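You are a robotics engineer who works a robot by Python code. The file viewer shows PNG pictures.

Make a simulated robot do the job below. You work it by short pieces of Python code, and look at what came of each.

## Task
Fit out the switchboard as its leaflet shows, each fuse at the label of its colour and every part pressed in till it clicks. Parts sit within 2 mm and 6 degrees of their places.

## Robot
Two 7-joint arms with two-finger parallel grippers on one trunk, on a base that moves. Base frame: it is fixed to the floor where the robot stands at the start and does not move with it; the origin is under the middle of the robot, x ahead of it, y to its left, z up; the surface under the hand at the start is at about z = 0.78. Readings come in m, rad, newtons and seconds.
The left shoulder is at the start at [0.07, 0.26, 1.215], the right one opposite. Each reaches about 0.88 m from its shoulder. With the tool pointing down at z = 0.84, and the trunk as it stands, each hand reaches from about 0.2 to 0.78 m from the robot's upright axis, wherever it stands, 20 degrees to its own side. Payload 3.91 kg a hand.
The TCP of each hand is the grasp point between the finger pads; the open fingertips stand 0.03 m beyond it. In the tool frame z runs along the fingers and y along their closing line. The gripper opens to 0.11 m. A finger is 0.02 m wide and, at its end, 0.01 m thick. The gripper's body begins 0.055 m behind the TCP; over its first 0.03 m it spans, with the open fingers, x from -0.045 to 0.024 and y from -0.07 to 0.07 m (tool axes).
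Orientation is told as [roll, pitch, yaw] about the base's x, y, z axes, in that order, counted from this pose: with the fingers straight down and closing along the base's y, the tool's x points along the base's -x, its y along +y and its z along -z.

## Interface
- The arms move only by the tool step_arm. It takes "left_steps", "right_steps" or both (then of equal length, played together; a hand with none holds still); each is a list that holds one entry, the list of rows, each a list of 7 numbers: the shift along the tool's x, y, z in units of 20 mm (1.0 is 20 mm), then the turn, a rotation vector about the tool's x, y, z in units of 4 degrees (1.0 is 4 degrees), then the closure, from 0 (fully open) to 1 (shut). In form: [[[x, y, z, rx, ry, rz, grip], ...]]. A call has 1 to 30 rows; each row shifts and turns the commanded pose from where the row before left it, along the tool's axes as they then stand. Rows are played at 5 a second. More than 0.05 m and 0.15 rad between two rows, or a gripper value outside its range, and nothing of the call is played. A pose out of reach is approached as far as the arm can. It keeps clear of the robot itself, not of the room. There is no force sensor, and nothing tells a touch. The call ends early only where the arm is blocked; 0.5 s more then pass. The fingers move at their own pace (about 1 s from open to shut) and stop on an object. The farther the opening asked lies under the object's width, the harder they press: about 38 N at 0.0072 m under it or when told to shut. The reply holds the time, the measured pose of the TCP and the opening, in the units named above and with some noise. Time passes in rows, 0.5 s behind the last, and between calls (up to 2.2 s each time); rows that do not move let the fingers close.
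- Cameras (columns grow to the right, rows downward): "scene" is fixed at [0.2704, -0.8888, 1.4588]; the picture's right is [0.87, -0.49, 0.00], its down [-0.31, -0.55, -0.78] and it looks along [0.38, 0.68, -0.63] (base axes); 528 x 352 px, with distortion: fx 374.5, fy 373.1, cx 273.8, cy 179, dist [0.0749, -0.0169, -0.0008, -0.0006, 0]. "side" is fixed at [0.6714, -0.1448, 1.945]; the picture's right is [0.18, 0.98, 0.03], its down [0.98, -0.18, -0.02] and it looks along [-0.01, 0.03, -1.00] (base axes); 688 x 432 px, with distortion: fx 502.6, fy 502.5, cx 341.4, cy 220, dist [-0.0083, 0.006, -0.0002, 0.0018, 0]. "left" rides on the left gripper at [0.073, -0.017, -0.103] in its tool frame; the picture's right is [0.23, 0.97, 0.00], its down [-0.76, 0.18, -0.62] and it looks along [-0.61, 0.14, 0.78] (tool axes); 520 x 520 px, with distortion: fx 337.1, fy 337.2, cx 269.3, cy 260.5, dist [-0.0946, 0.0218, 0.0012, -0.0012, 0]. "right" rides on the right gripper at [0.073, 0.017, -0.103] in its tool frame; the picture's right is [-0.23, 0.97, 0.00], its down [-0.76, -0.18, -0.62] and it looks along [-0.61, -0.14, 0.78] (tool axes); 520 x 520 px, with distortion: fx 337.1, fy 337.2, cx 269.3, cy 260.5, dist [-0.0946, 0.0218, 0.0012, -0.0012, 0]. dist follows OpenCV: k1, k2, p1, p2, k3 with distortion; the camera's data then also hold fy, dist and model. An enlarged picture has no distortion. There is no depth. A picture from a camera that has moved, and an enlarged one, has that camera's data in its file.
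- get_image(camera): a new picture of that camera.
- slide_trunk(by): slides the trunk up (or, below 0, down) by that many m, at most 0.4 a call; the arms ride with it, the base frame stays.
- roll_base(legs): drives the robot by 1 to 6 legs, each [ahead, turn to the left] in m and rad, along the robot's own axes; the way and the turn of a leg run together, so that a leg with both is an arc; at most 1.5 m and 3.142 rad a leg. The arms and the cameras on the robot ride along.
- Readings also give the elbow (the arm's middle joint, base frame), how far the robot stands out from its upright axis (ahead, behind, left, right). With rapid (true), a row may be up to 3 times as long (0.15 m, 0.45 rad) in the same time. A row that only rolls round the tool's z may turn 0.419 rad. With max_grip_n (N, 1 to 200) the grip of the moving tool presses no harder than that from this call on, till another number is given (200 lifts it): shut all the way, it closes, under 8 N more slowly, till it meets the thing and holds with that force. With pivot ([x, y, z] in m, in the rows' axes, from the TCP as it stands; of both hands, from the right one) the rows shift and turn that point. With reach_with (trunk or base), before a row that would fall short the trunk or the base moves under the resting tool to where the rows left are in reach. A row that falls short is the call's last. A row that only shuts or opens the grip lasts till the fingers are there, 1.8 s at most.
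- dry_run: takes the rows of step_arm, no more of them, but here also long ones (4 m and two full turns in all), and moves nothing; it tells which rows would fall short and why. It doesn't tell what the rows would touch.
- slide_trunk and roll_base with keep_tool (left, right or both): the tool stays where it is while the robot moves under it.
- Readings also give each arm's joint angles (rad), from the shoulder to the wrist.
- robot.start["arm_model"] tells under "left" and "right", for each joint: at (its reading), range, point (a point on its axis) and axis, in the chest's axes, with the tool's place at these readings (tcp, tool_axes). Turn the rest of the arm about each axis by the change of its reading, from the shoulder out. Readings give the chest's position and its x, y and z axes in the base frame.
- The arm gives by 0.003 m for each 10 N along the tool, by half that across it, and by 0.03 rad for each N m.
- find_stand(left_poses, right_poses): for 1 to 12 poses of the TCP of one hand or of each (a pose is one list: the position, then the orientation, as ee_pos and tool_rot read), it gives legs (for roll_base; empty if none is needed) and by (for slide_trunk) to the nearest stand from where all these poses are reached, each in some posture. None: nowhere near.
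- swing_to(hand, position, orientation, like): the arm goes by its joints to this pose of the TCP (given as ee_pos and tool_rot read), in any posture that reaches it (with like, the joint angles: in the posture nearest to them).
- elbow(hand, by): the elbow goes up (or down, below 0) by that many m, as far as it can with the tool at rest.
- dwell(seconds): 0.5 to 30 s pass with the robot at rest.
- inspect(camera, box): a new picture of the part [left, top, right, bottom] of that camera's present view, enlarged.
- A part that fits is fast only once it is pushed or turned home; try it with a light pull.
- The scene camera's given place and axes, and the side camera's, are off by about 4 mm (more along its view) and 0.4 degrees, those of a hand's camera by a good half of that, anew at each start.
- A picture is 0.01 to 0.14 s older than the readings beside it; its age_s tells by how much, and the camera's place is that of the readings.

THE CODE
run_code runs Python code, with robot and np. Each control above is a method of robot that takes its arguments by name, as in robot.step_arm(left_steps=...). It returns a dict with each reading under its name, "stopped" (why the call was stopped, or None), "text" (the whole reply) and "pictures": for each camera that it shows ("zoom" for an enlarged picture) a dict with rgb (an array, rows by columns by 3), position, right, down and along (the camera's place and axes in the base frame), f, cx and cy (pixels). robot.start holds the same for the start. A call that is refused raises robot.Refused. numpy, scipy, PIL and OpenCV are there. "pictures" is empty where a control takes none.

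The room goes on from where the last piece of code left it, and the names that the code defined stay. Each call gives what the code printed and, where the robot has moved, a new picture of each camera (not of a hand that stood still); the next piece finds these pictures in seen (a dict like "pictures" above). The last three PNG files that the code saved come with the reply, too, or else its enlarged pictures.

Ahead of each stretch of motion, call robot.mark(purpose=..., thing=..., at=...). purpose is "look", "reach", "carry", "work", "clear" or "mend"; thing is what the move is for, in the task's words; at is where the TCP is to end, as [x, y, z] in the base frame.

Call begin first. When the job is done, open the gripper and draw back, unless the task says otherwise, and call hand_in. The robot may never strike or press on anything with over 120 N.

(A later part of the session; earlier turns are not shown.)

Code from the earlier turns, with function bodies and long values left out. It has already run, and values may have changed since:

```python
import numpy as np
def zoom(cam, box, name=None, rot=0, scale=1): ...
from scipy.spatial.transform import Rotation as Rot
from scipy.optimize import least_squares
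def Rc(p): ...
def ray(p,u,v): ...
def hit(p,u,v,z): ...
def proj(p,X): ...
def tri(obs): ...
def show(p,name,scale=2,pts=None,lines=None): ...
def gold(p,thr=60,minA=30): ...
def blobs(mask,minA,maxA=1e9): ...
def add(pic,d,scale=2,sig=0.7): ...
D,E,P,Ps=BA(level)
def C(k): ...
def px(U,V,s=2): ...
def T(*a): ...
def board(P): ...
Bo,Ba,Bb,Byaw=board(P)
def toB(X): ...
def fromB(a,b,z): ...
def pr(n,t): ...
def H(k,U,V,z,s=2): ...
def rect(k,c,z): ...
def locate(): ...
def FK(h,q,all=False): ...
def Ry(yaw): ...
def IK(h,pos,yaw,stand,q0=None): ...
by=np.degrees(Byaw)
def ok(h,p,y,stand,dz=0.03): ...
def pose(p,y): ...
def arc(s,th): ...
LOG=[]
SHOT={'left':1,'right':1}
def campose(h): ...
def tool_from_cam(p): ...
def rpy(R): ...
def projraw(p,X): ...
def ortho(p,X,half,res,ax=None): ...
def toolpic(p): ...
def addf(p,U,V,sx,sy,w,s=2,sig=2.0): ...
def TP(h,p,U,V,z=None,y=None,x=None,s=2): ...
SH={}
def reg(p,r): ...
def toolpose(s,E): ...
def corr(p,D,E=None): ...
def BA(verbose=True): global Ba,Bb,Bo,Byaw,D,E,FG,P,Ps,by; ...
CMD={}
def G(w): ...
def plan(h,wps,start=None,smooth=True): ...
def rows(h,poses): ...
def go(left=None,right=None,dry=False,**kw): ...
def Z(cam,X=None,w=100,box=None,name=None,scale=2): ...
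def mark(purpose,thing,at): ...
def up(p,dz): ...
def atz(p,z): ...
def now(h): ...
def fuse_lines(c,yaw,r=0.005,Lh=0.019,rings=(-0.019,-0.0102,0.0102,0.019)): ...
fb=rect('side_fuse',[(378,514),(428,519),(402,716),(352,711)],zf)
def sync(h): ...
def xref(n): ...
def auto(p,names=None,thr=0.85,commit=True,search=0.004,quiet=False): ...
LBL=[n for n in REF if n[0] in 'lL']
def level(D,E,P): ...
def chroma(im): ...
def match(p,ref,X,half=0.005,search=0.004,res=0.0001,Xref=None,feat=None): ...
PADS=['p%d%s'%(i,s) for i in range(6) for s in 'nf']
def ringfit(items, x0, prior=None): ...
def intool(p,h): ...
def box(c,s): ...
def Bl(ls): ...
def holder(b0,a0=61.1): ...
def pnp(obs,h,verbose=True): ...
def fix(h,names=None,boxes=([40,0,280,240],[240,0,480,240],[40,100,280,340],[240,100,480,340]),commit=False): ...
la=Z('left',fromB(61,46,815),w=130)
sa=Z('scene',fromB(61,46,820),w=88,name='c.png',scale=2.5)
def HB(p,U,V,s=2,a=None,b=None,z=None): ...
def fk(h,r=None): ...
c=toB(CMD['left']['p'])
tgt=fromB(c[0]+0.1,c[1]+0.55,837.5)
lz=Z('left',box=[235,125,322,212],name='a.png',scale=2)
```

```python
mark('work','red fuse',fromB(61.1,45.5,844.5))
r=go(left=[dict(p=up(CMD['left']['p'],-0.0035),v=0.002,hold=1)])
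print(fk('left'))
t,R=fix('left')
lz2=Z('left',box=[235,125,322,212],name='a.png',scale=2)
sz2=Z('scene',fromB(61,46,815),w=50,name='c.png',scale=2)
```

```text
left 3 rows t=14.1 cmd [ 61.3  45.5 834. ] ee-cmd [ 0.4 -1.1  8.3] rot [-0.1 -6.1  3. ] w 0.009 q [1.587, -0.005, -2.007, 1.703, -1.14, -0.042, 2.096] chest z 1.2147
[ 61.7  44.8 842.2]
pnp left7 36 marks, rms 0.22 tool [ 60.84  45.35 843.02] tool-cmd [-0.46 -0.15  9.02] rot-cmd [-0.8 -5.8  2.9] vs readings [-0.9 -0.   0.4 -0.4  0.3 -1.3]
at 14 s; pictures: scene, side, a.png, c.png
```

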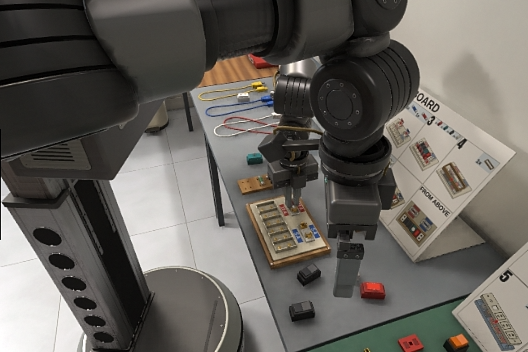

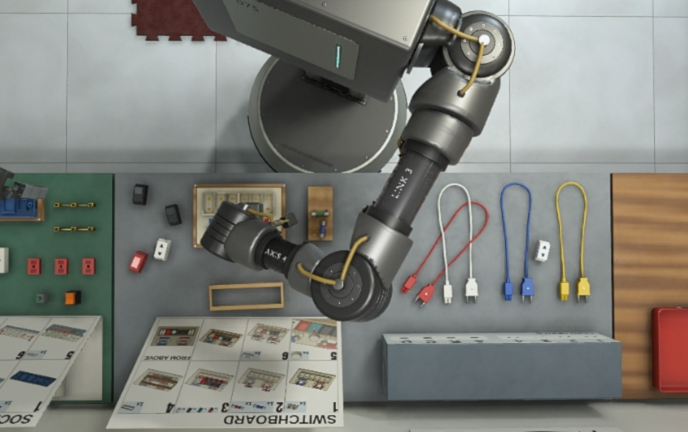

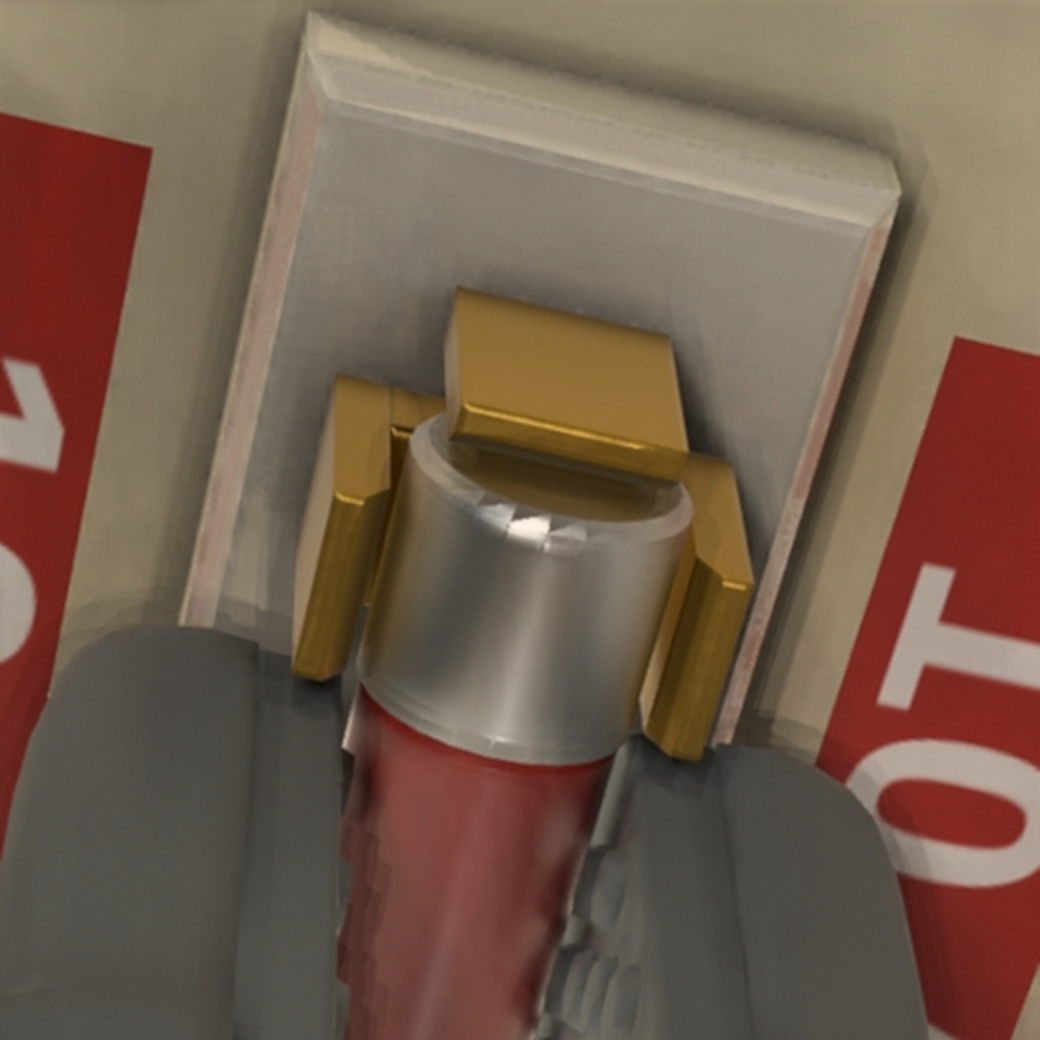

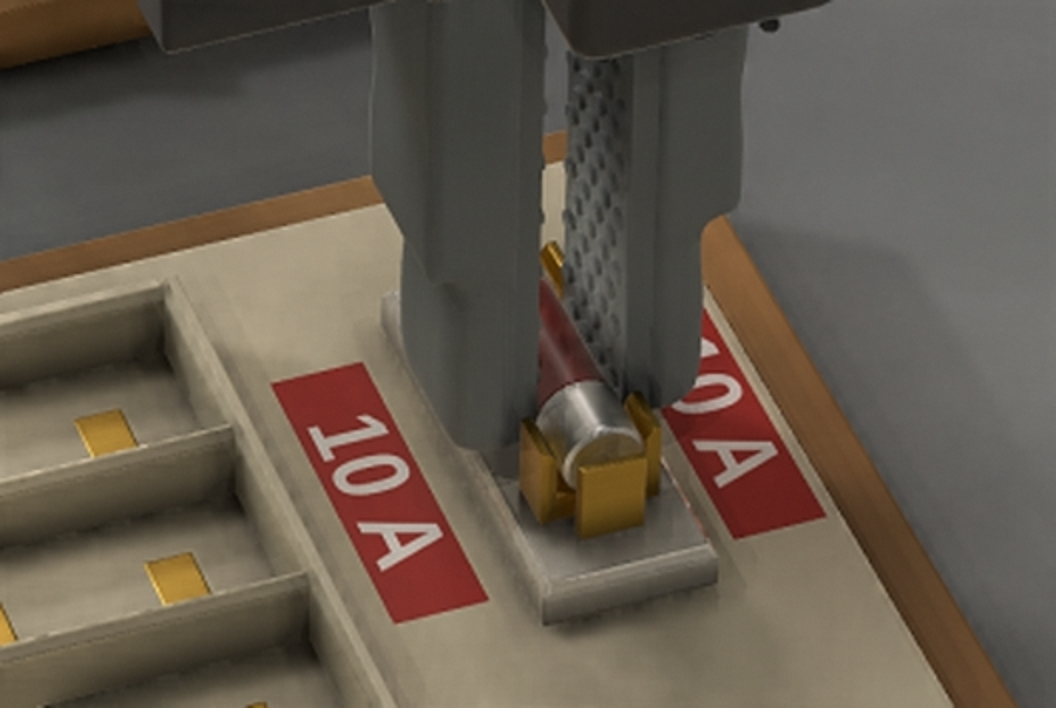

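```python
mark('work','red fuse',fromB(61.1,45.5,845))
r=go(left=[dict(p=atz(CMD['left']['p'],0.8452),v=0.005,hold=1)])
print(fk('left'))
t,R=fix('left')
lz3=Z('left',box=[235,125,322,212],name='a.png',scale=2)
sz3=Z('scene',fromB(61,46,815),w=50,name='c.png',scale=2)
sa=Z('scene',fromB(61,46,820),w=88); auto(sa,LBL,commit=False,thr=0.9);
```

```text
left 6 rows t=15.4 cmd [ 61.3  45.5 845.2] ee-cmd [ 0.3 -0.7 -1.7] rot [ 3.6 -2.7  5. ] w 0.0089 q [1.59, -0.002, -2.002, 1.712, -1.145, -0.038, 2.101] chest z 1.2144
[ 61.4  46.1 843.5]
pnp left8 36 marks, rms 0.4 tool [ 61.14  45.4  843.22] tool-cmd [-0.16 -0.1  -1.98] rot-cmd [0.5 5.2 4.4] vs readings [-0.4  0.3 -0.9 -1.7  7.8 -0.7]
scene0 {'Lrn': ([0.85, 1.42], 0.98), 'Lrn10': ([0.84, 1.46], 0.98), 'LrnA': ([0.85, 1.35], 0.98), 'LrfA': ([1.13, 1.57], 0.97), 'Lbf5': ([1.0, 1.17], 0.99), 'lrf_nR': ([1.07, 1.48], 0.98), 'lrf_fR': ([1.21, 1.51], 0.97), 'lbf_nL': ([0.93, 1.26], 0.99), 'lbf_fL': ([1.02, 1.34], 0.97), 'lb_nL': ([0.8, 1.07], 0.99), 'lb_fL': ([0.85, 1.2], 0.99), 'lr_nR': ([0.76, 1.25], 0.99), 'lr_nL': ([0.79, 1.54], 0.99), 'lr_fR': ([0.93, 1.31], 0.99), 'lr_fL': ([0.98, 1.64], 0.99)}
at 15 s; pictures: scene, side, a.png, c.png
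```

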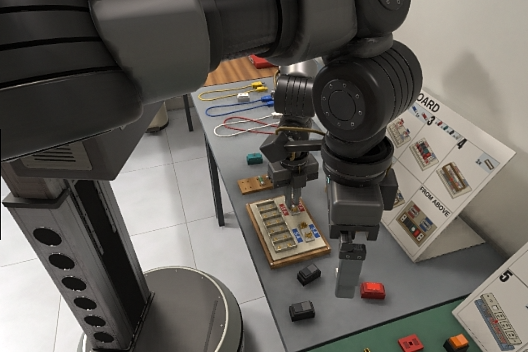

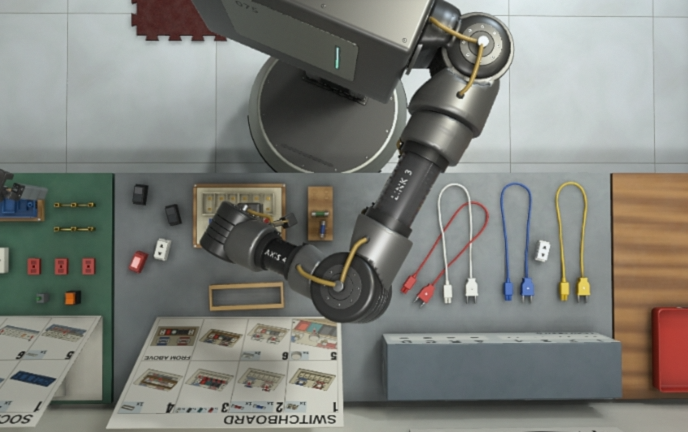

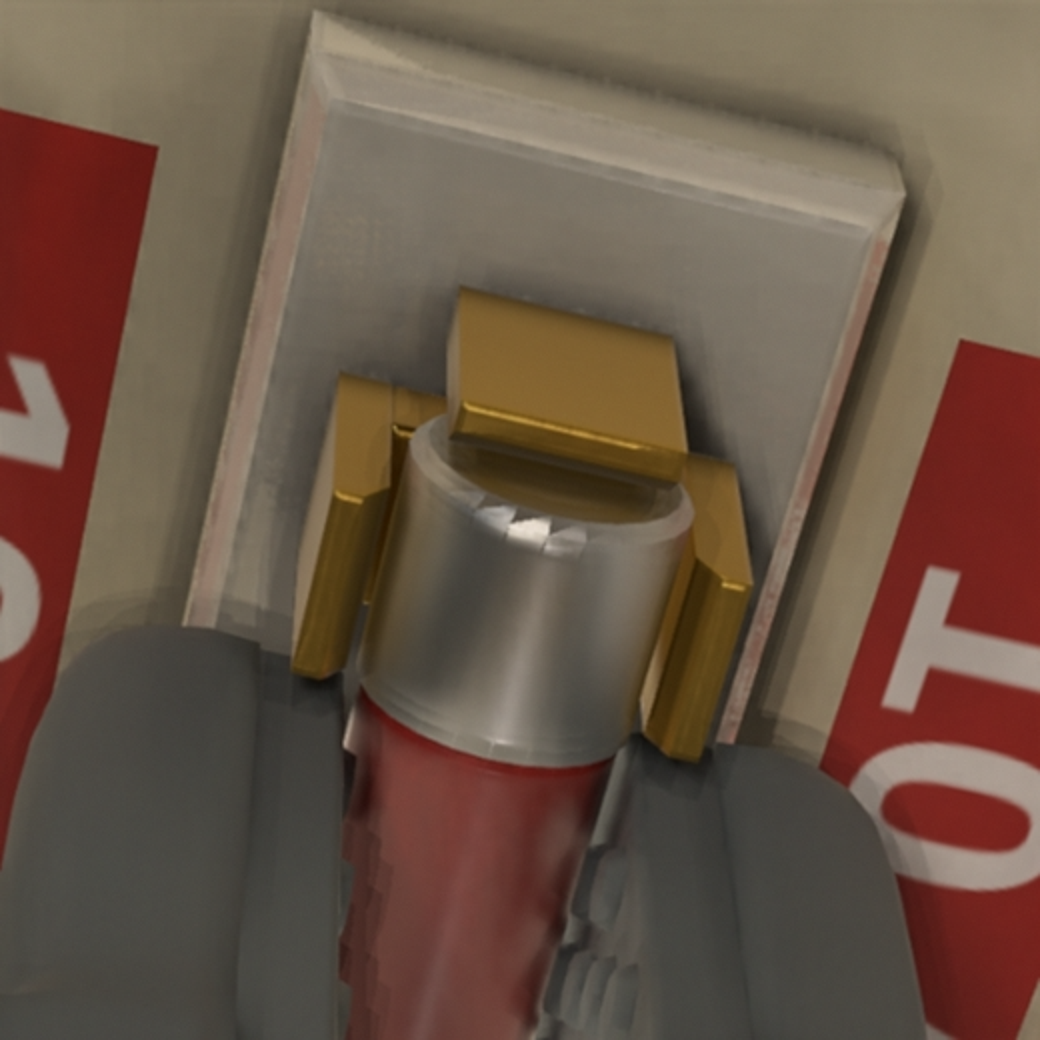

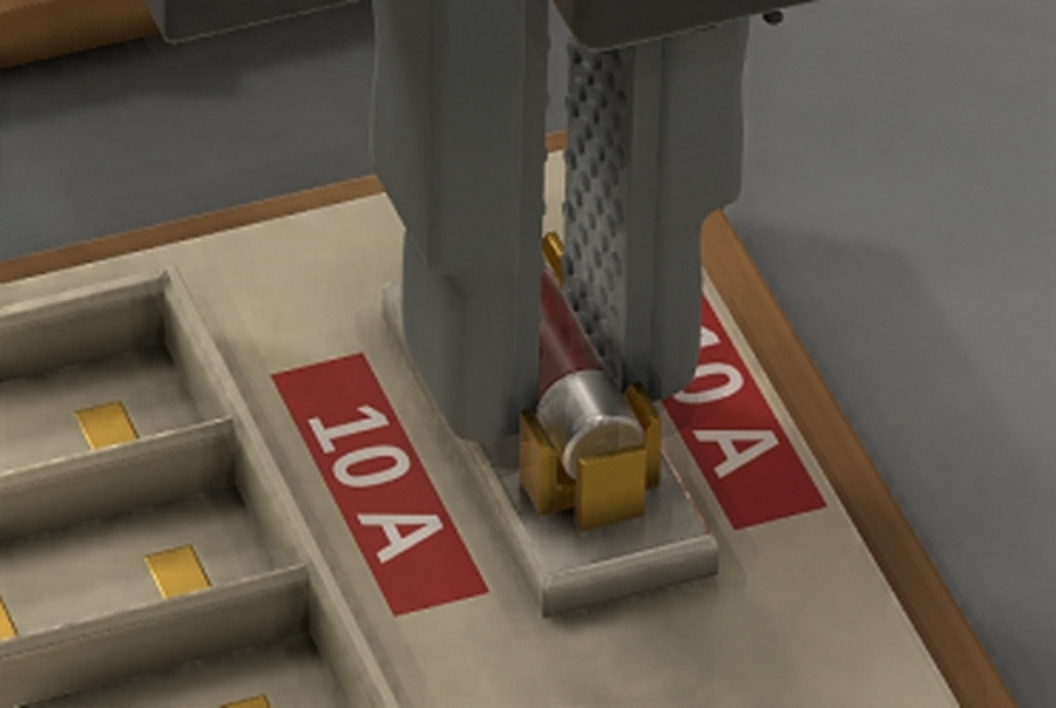

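```python
c=CMD['left']['p'].copy()
mark('clear','red fuse',atz(c,0.865))
r=go(left=[dict(p=atz(c,0.8432),n=1,stop=True),dict(g=G(0.016),hold=1),dict(p=atz(c,0.862),v=0.012)])
FBg=atz(fb[0],0.8237); yb=fb[1]-180
mark('reach','blue fuse',FBg)
wp=[dict(p=fromB(60,110,872),yaw=(by-90+yb)/2-5),dict(p=atz(FBg,0.856),yaw=yb),dict(p=atz(FBg,0.836),v=0.01)]
r=go(left=wp); print(fk('left'))
lc=Z('left',box=[130,40,410,320],name='a.png',scale=2.5)
sa=Z('scene',atz(FBg,0.80),w=88,name='c.png',scale=2.5)
sb=Z('side',box=[183,178,298,250],name='b.png')
```

```text
left 4 rows t=16.8 cmd [ 61.3  45.5 862. ] ee-cmd [ 2.  -0.2 -0.1] rot [ 3.6 -2.7  5. ] w 0.0162 q [1.632, 0.003, -1.991, 1.737, -1.152, -0.007, 2.121] chest z 1.2142
left 17 rows t=20.6 cmd [ 58.6 189.8 836. ] ee-cmd [ 0.8  1.7 -0.4] rot [1.3 0.6 2.5] w 0.0162 q [1.651, 0.286, -2.192, 2.135, -1.012, -0.234, 0.454] chest z 1.2151
[ 59.4 191.  834.5]
at 21 s; pictures: scene, left, side, a.png, c.png, b.png
```

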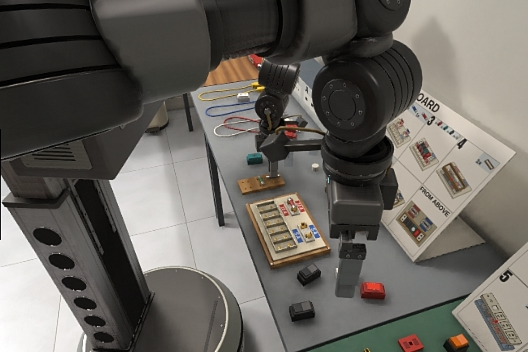

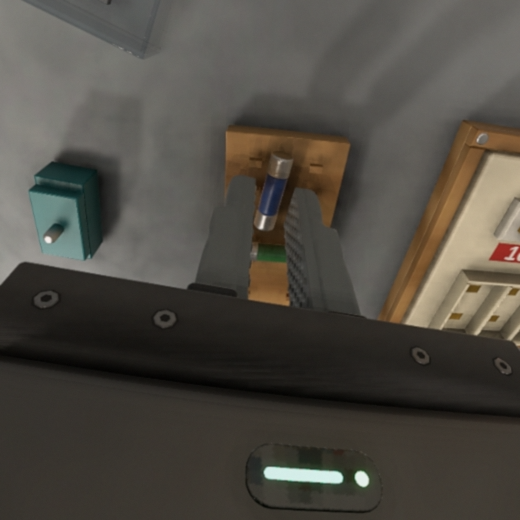

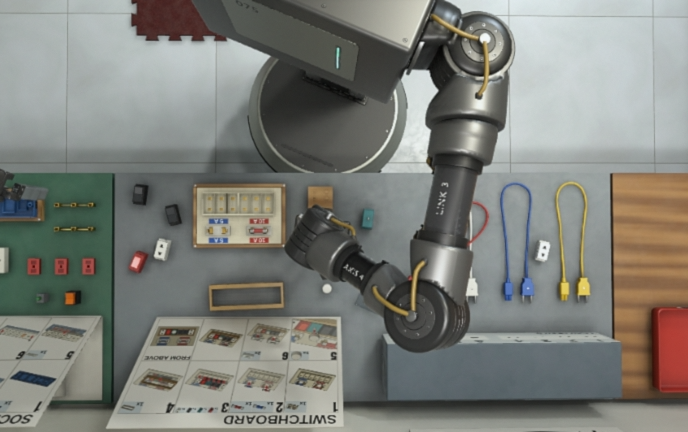

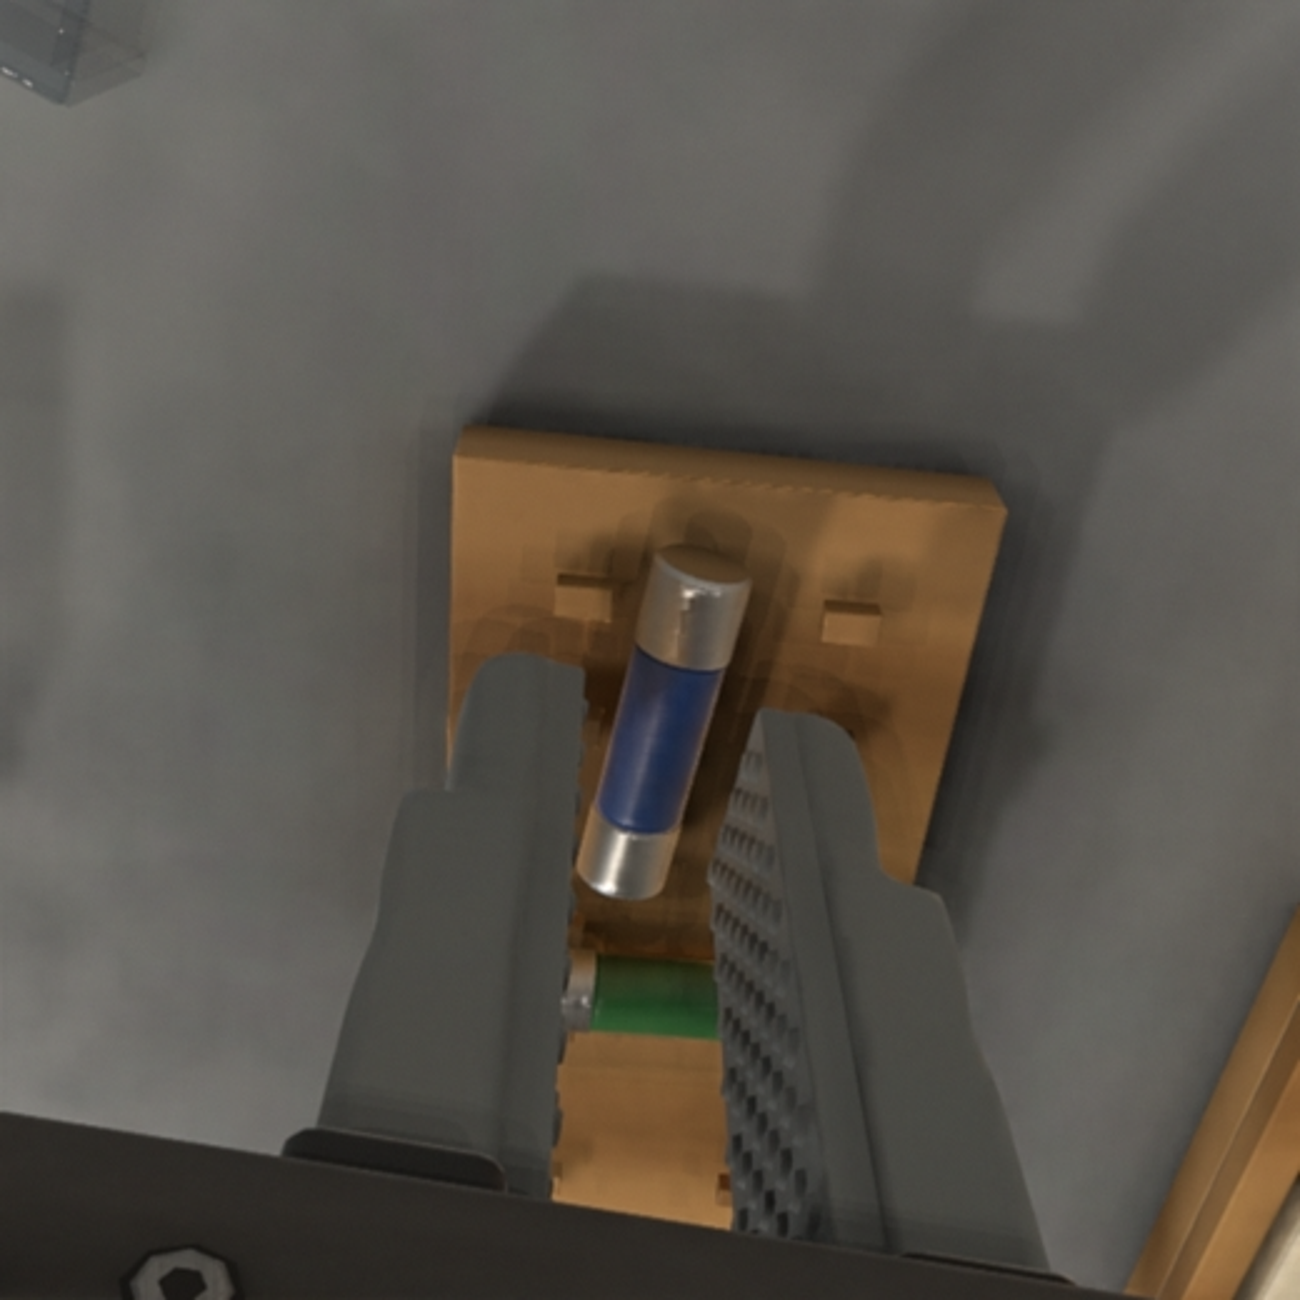

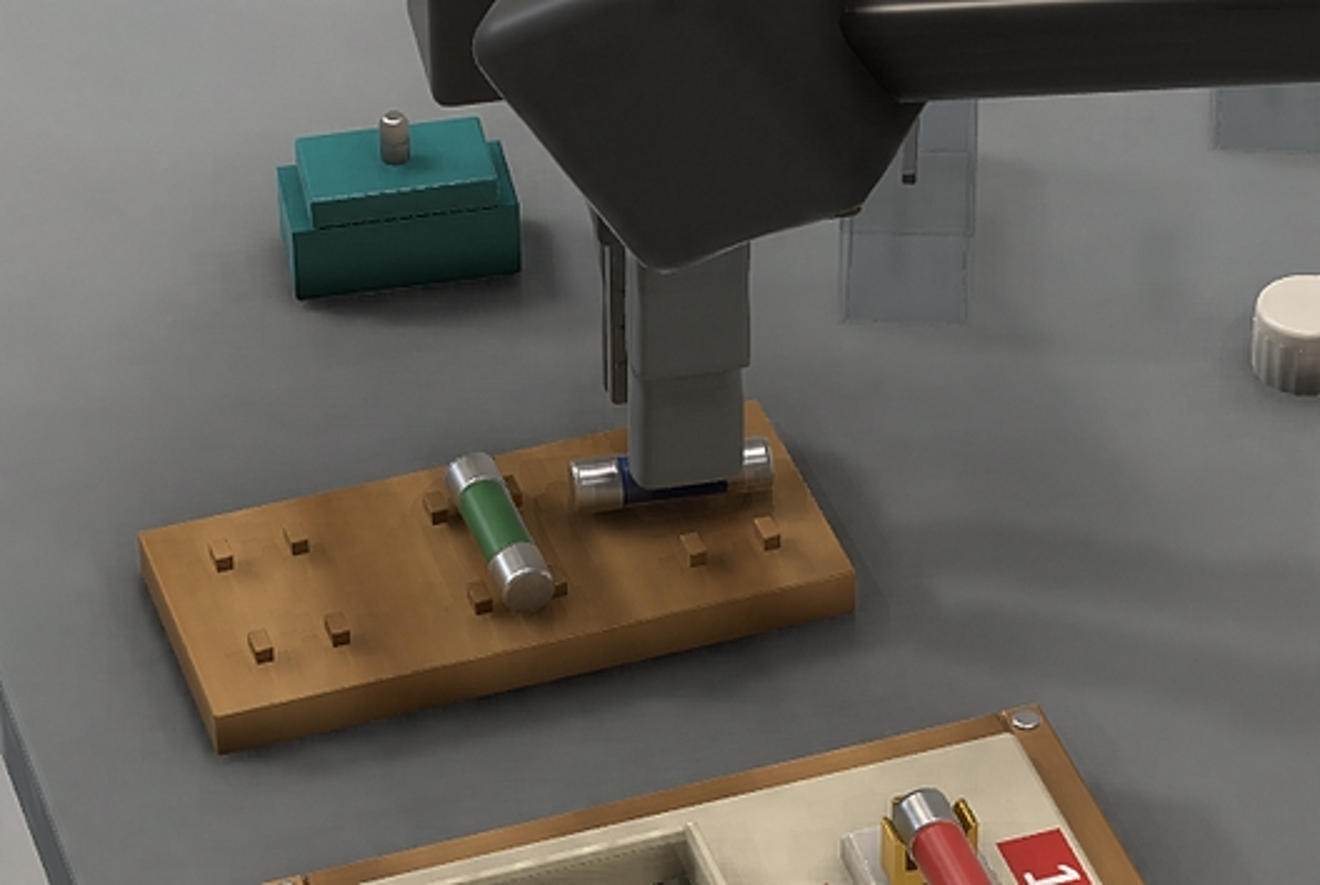

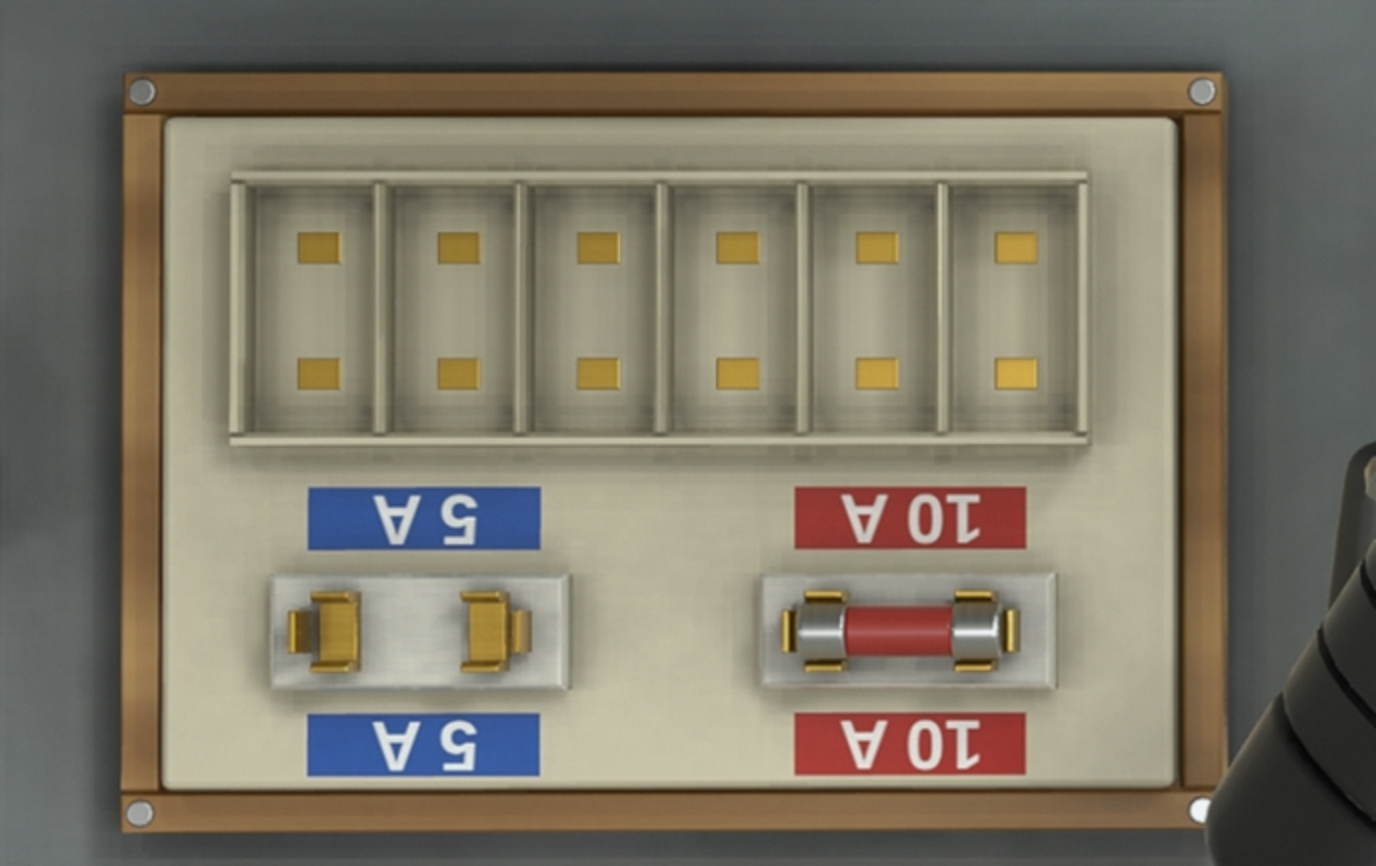

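```python
ld=Z('left',box=[10,150,130,270],name='a.png'); le=Z('left',box=[430,100,520,190],name='b.png'); lf=Z('left',box=[215,135,335,255],name='c.png')
```

```text
at 21 s; pictures: a.png, b.png, c.png
```

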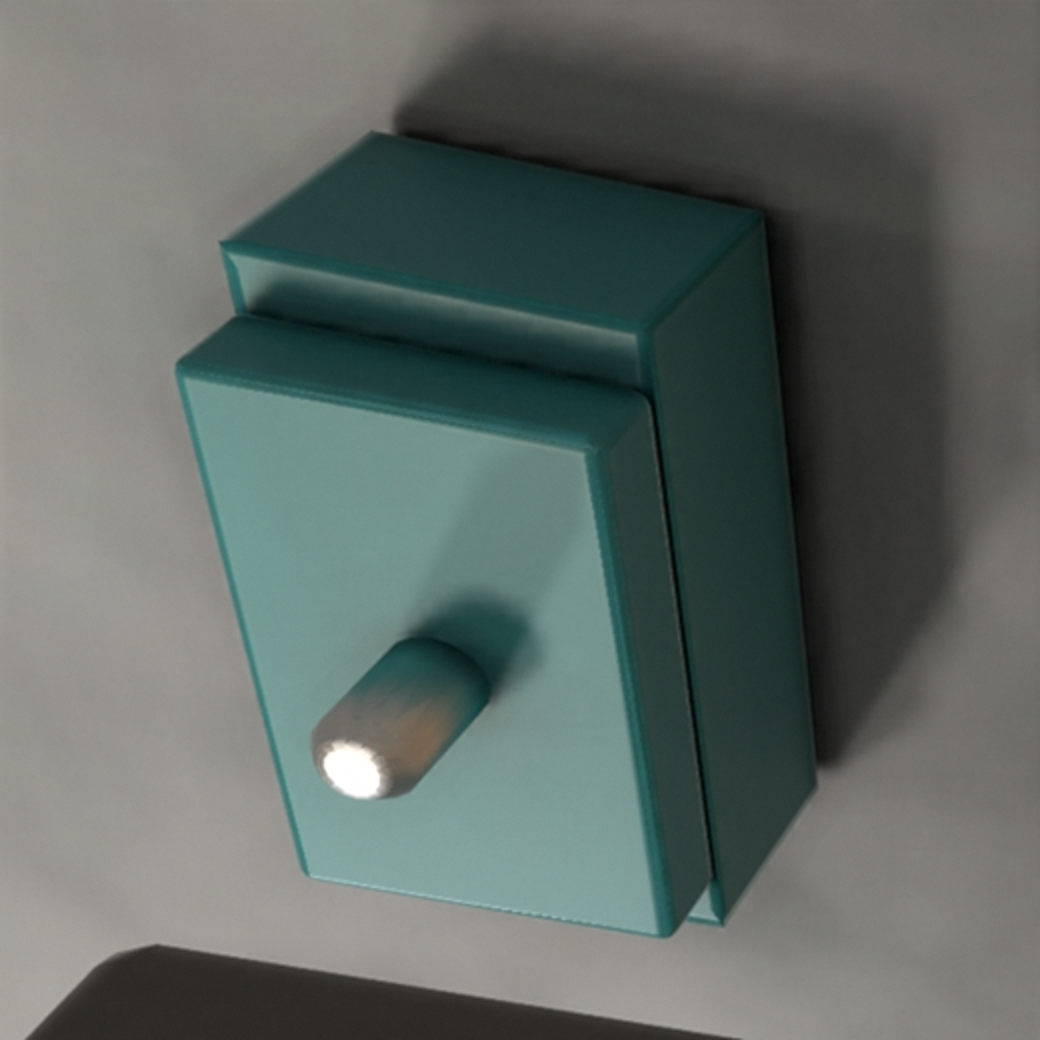

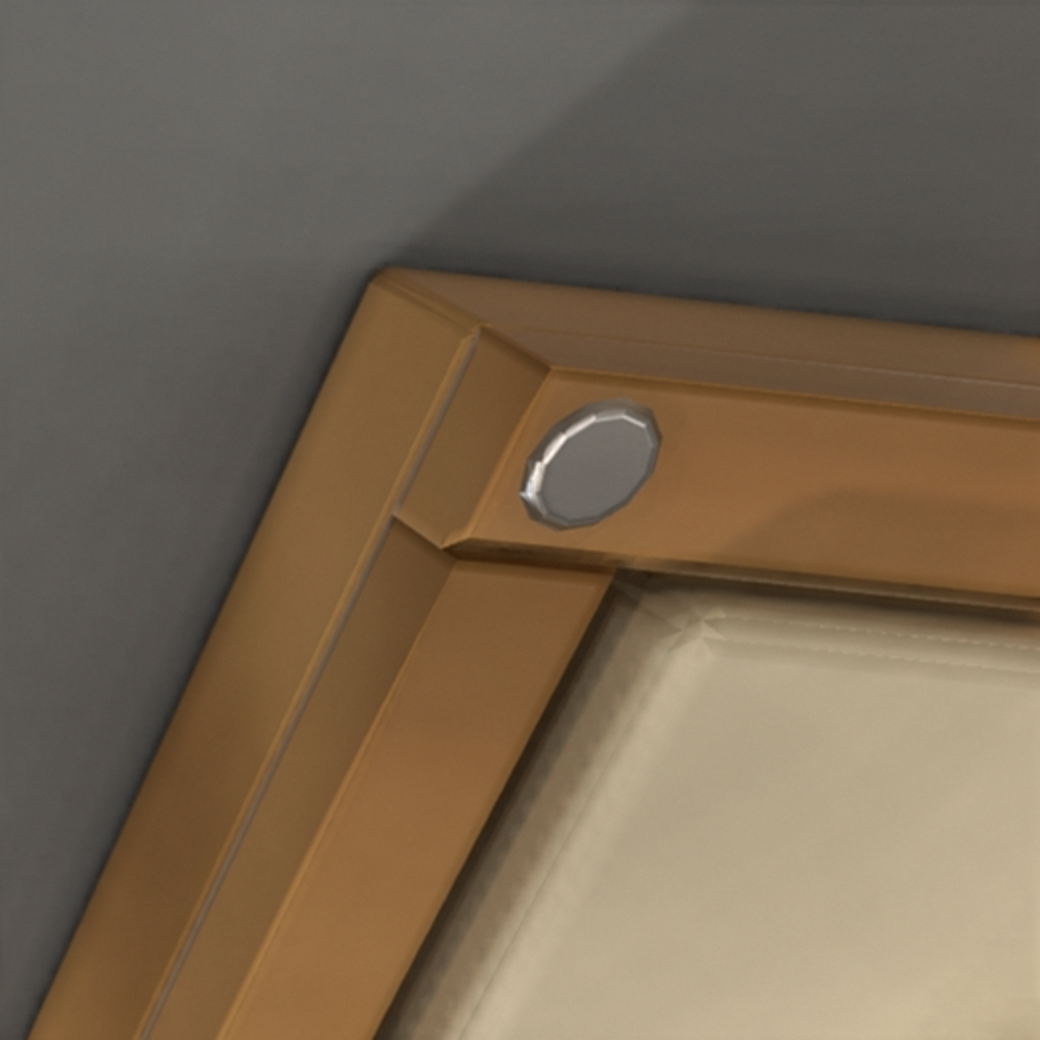

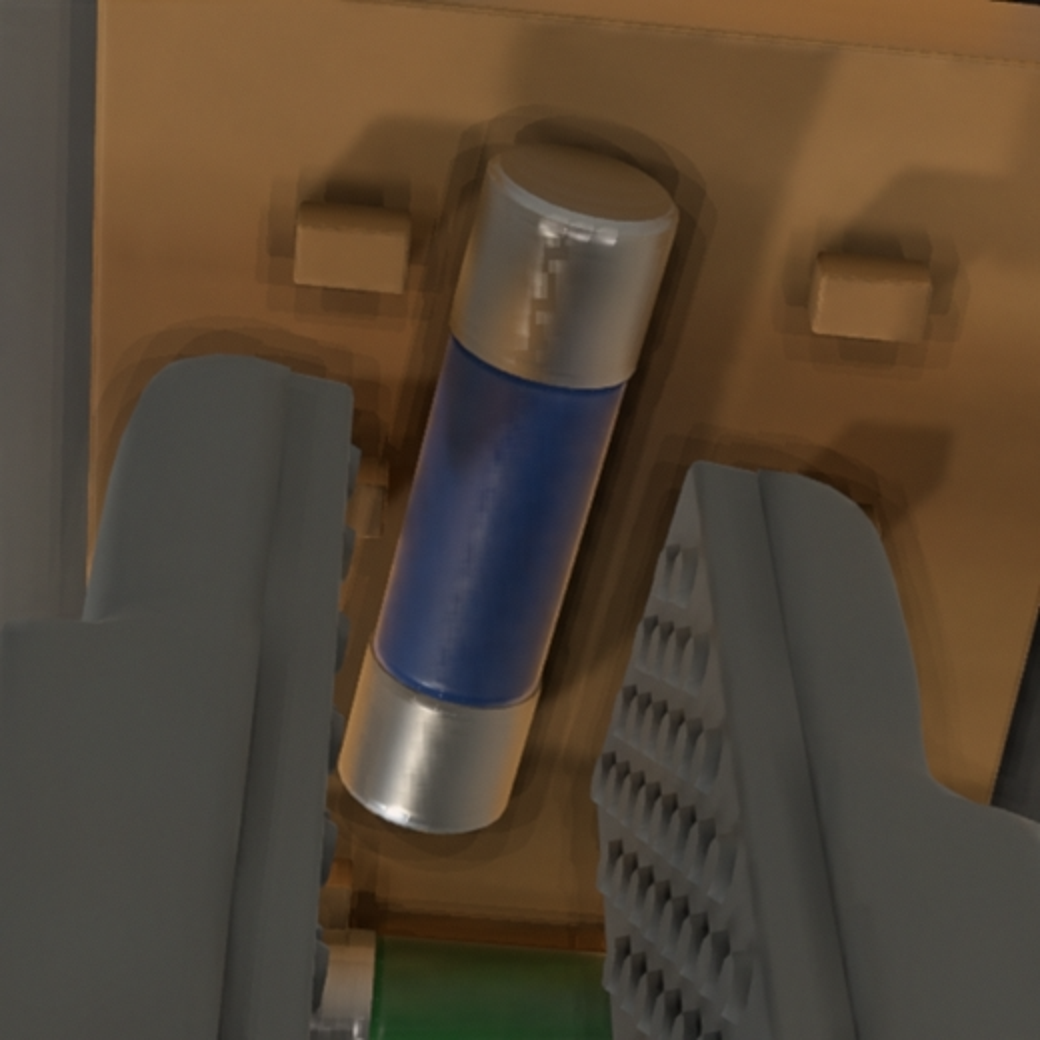

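```python
add(lc,{'t_fL':(454,457),'t_fR':(1007,511)},2.5,0.7); add(lf,{'g5':(352,259),'g7':(870,308)},2,2.0); add(le,{'sLf':(596,468)},2,2.0)
add(ld,{'pin':(355,770)},2,2.0); add(ld,{'te_fL':(178,370),'te_fR':(597,450),'te_nL':(305,877),'te_nR':(666,935)},2,3.5)
BA()
t,R=now('left'); print('tool',toB(t),rpy(R),'cmd',toB(CMD['left']['p']),rpy(CMD['left']['R']))
zf=P['t_nR'][2]+0.005
fb=rect('side_fuse',[(378,514),(428,519),(402,716),(352,711)],zf); print(toB(fb[0]),fb[1], 'pegs',P['g4'][2],P['g5'][2],P['g7'][2])
show(lf,'a.png',2,lines=[proj(C(lf),l) for l in fuse_lines(fb[0],fb[1])])
tf=intool(lf,'left')
items=[(tf,U,V,2,0.0101,0.005) for U,V in [(452,332),(500,368),(560,388),(625,380)]]+[(tf,U,V,2,-0.0101,0.005) for U,V in [(373,655),(420,696),(480,707),(535,693)]]+[(tf,440,833,2,-0.0186,0.0049),(tf,560,143,2,0.0187,0.0049)]
x0=np.concatenate([R.T@(fb[0]-t),[0,0]]); xf,res=ringfit(items,x0); print(x0*1000,xf*1000,np.round(res,1))
```

```text
cost 70.8 n 737 FG [ 9.7041  0.8075 29.8061]
side [-1.04 -1.79  1.41  0.96 -3.01  2.07] +- [1.95 2.18 1.37 1.9  1.72 0.95]
scene [-2.17  1.93 -0.64  0.93 -4.31 10.89] +- [0.95 0.85 1.16 0.88 0.99 1.05]
right [-0.27 -0.67 -1.36 -3.32 -2.07  3.68] +- [0.22 0.24 0.34 1.27 1.16 0.86]
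left [-0.92  2.09  0.32 -0.47  1.39  0.35] +- [0.22 0.24 0.32 1.33 1.22 0.85]
left0 [-0.4   0.48  0.24  0.22  0.05 -0.32] ee-cam [-0.2 -1.5 -1.9  0.4  2.3  1.3]
left1 [0.06 0.61 0.63 0.16 0.04 0.58] ee-cam [-1.1 -2.6  0.5  0.7 -0.6 -0.7]
left10 [-0.05 -0.82 -0.43  0.01  0.03 -0.29] ee-cam [ 0.9 -0.9 -1.2 -0.7 -2.8  0.8]
left2 [ 0.19 -0.37 -0.08 -0.13  0.33  0.36] ee-cam [-0.8 -0.2 -0.1  3.5 -0.2 -2.4]
left4 [ 0.57 -0.09  0.11  0.   -0.25 -0.19] ee-cam [ 0.3 -0.5  0.1  1.3  0.2 -0.8]
right0 [-0.44  0.08 -0.17 -0.1  -0.09  0.04] ee-cam [-0.4 -2.  -2.3 -0.6 -0.3  0.3]
right1 [ 0.33  0.11 -0.17 -0.02 -0.1  -0.19] ee-cam [ 1.4 -0.1  0.2 -0.7  1.4  1.4]
resid t_nR scene0 [-0.5599 -2.4922]
board [ 0.5712 -0.3374  0.8006] -10.54088777789695 +- [0.3329 0.3271 0.4683] pitch 26.368616587561522
tool [ 59.059  190.8483 835.761 ] [-0.0009 -0.0025  2.8283] cmd [ 58.6807 189.6338 836.    ] [0.     0.     2.8265]
[ 58.4083 189.8812 794.9926] -18.033754763943474 pegs 0.7932445652350053 0.7933664975189422 0.7933003572738571
[-0.419   1.0785 40.7687  0.      0.    ] [  0.1985   0.9463  39.347    0.6212 -27.9194] [ 0.7  0.2  1.   1.   0.1  0.1  2.   0.4  1.4  1.   0.3 -0.4 -0.7  0.2 -1.4]
at 21 s; pictures: a.png
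```

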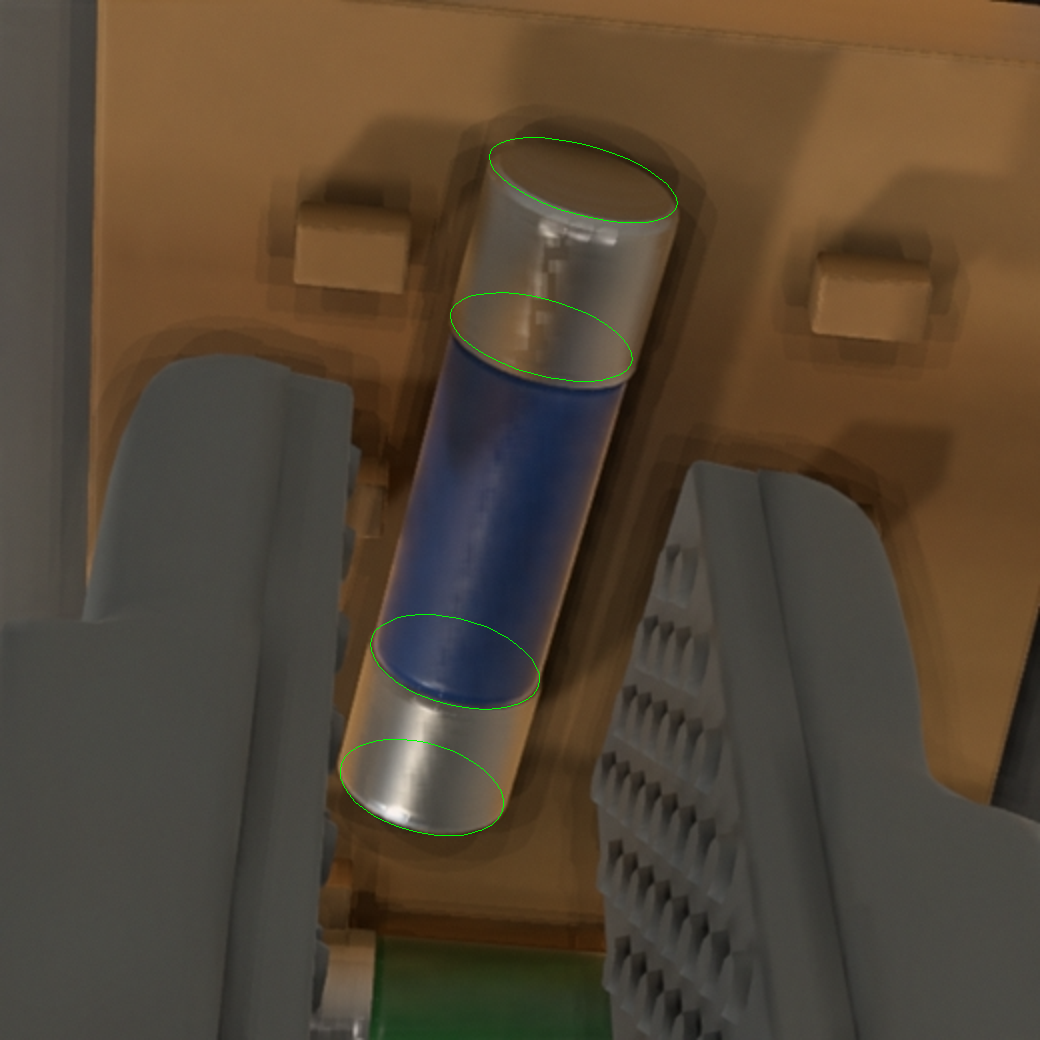

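```python
sync('left')
FBg=atz(fb[0],0.8235)
mark('reach','blue fuse',FBg)
r=go(left=[dict(p=FBg,v=0.006,hold=1),dict(g=1.0,hold=1)],max_grip_n=30); print(fk('left'))
w=r['left_grip_width']
if 0.006<w<0.0115:
    HBl=fromB(61.2,-46.3,853.5)
    mark('carry','blue fuse',HBl)
    r=go(left=[dict(p=atz(FBg,0.85),v=0.013),dict(p=fromB(60,90,874),yaw=(yb+by-90)/2),dict(p=fromB(61,-40,868),yaw=by-90),dict(p=HBl,v=0.008)]); print(fk('left'))
    t,R=fix('left')
    la=Z('left',box=[215,135,335,255]); show(la,'a.png',2,lines=[proj(C(la),l) for l in holder(-46.25)])
    sa=Z('scene',fromB(61,-46,818),w=50,name='c.png',scale=2)
```

```text
sync left [ 0.38  1.21 -0.24] rot err [1.6 2.1 1.8]
left 7 rows t=22.9 cmd [ 58.4 189.9 823.5] ee-cmd [ 0.8 -1.4  0.4] rot [1.3 0.6 0.5] w 0.0087 q [1.623, 0.281, -2.199, 2.11, -1.005, -0.251, 0.435] chest z 1.215
[ 59.2 189.4 822.8]
left 19 rows t=27.0 cmd [ 61.2 -46.3 853.5] ee-cmd [ 1.5 -2.  -0.5] rot [ 4.3  1.2 -2.2] w 0.0087 q [1.56, -0.22, -1.944, 1.311, -1.21, 0.086, 1.943] chest z 1.2159
[ 60.6 -47.8 854.1]
pnp left12 35 marks, rms 0.5 tool [ 61.17 -47.64 853.5 ] tool-cmd [-0.03 -1.34  0.  ] rot-cmd [ 3.7  1.1 -0.3] vs readings [-0.8  0.4  0.1 -0.2 -0.2  1.7]
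at 27 s; pictures: scene, left, side, a.png, c.png
```

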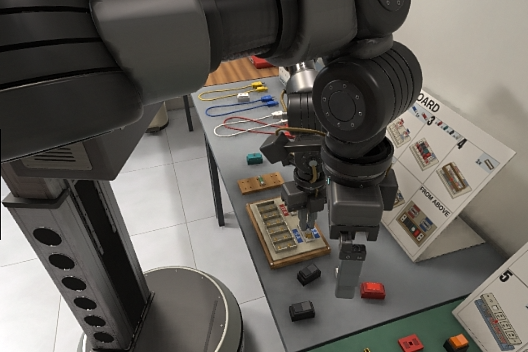

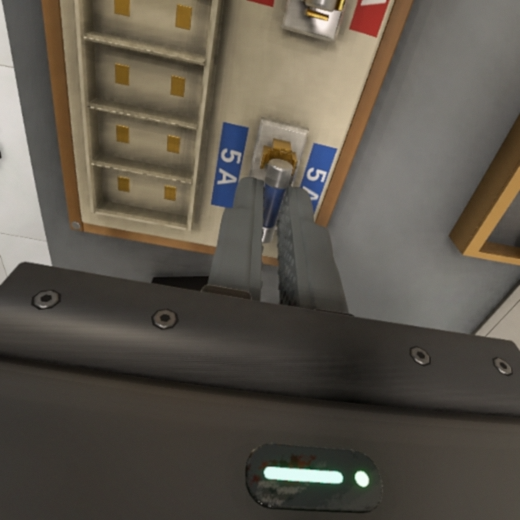

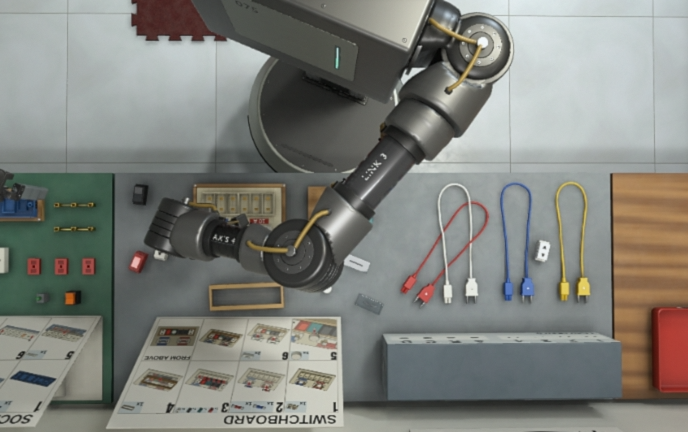

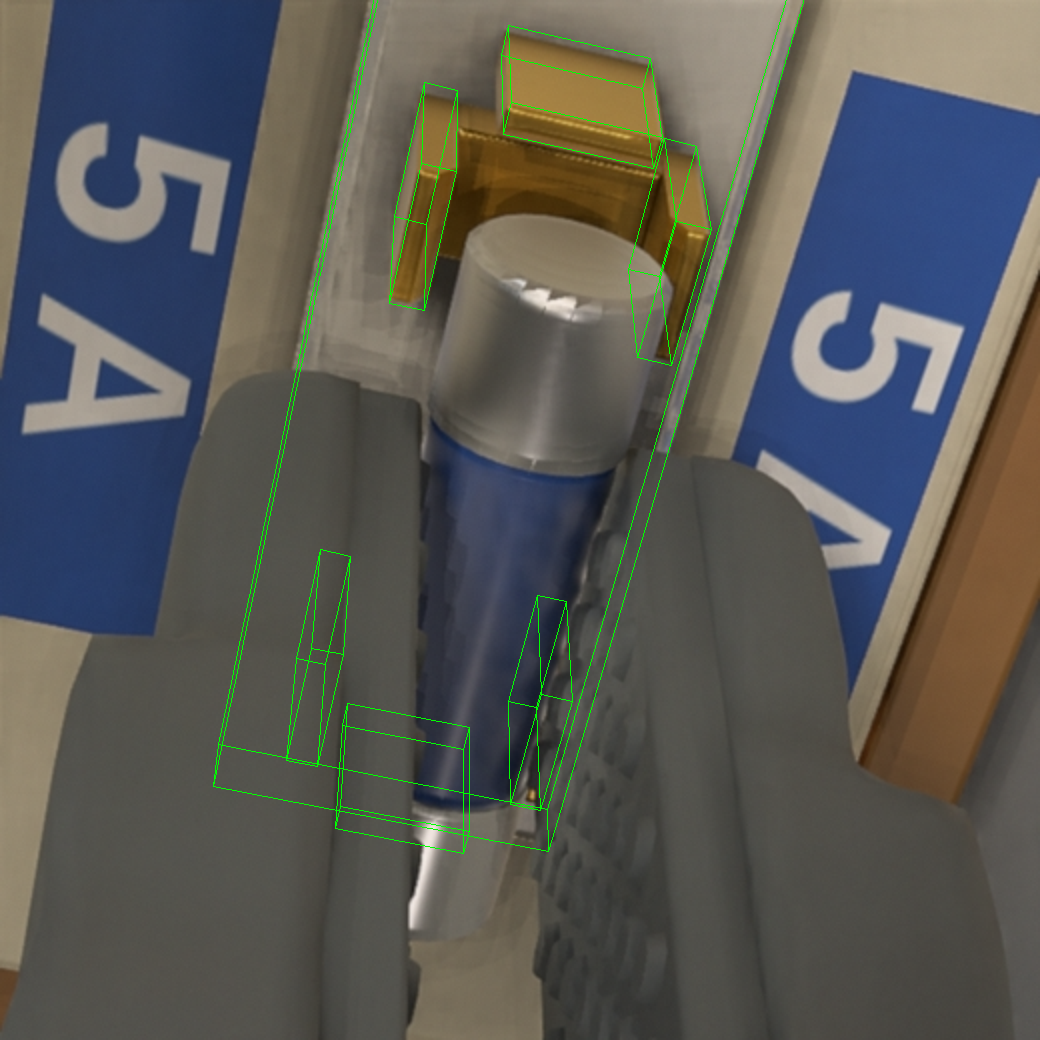

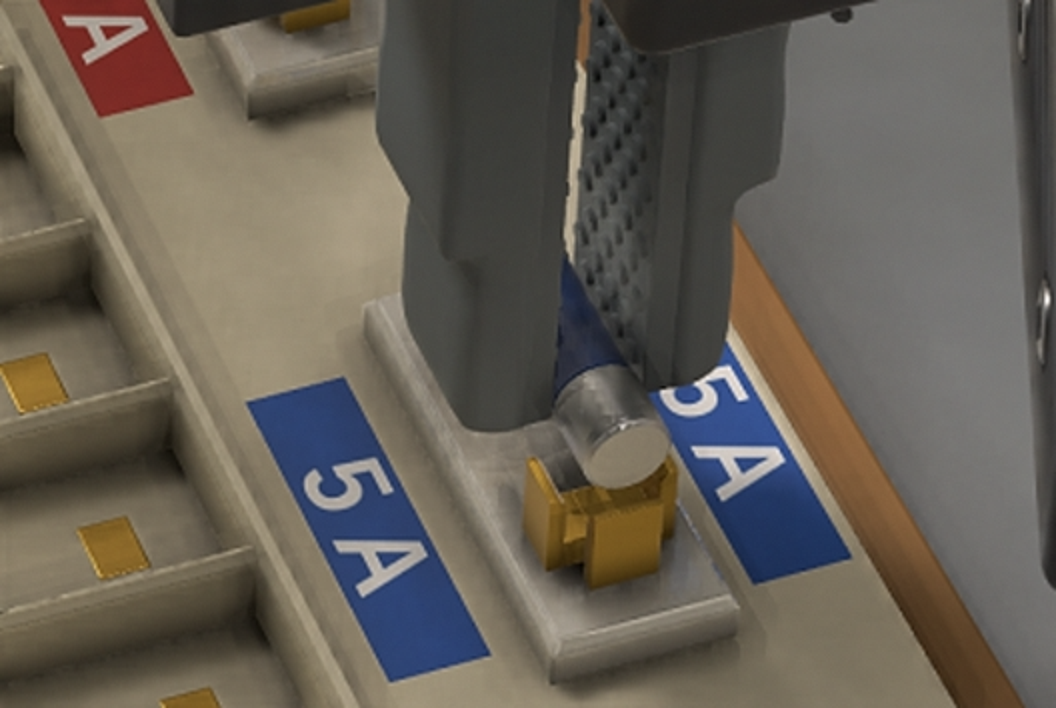

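```python
sync('left')
tgt=fromB(61.1,-46.15,848.8)
mark('carry','blue fuse',tgt)
r=go(left=[dict(p=atz(tgt,0.8515),n=1),dict(p=tgt,v=0.0015)]); print(fk('left'))
t,R=fix('left')
la=Z('left',box=[235,125,322,212]); show(la,'a.png',2,lines=[proj(C(la),l) for l in holder(-46.1)])
sa=Z('scene',fromB(61,-46,818),w=50,name='c.png',scale=2)
```

```text
sync left [-0.03 -1.34  0.  ] rot err [ 3.7  1.1 -0.3]
left 5 rows t=29.0 cmd [ 61.1 -46.2 848.8] ee-cmd [ 0.6 -0.5 -0.3] rot [ 2.5  2.6 -2.2] w 0.0087 q [1.552, -0.216, -1.948, 1.314, -1.208, 0.077, 1.943] chest z 1.2159
[ 61.  -45.2 849.9]
pnp left13 36 marks, rms 0.55 tool [ 61.1  -45.63 849.69] tool-cmd [-0.    0.52  0.89] rot-cmd [ 2.4  1.3 -0.7] vs readings [-0.1  1.   0.4  0.2 -0.6  1. ]
at 29 s; pictures: scene, left, side, a.png, c.png
```

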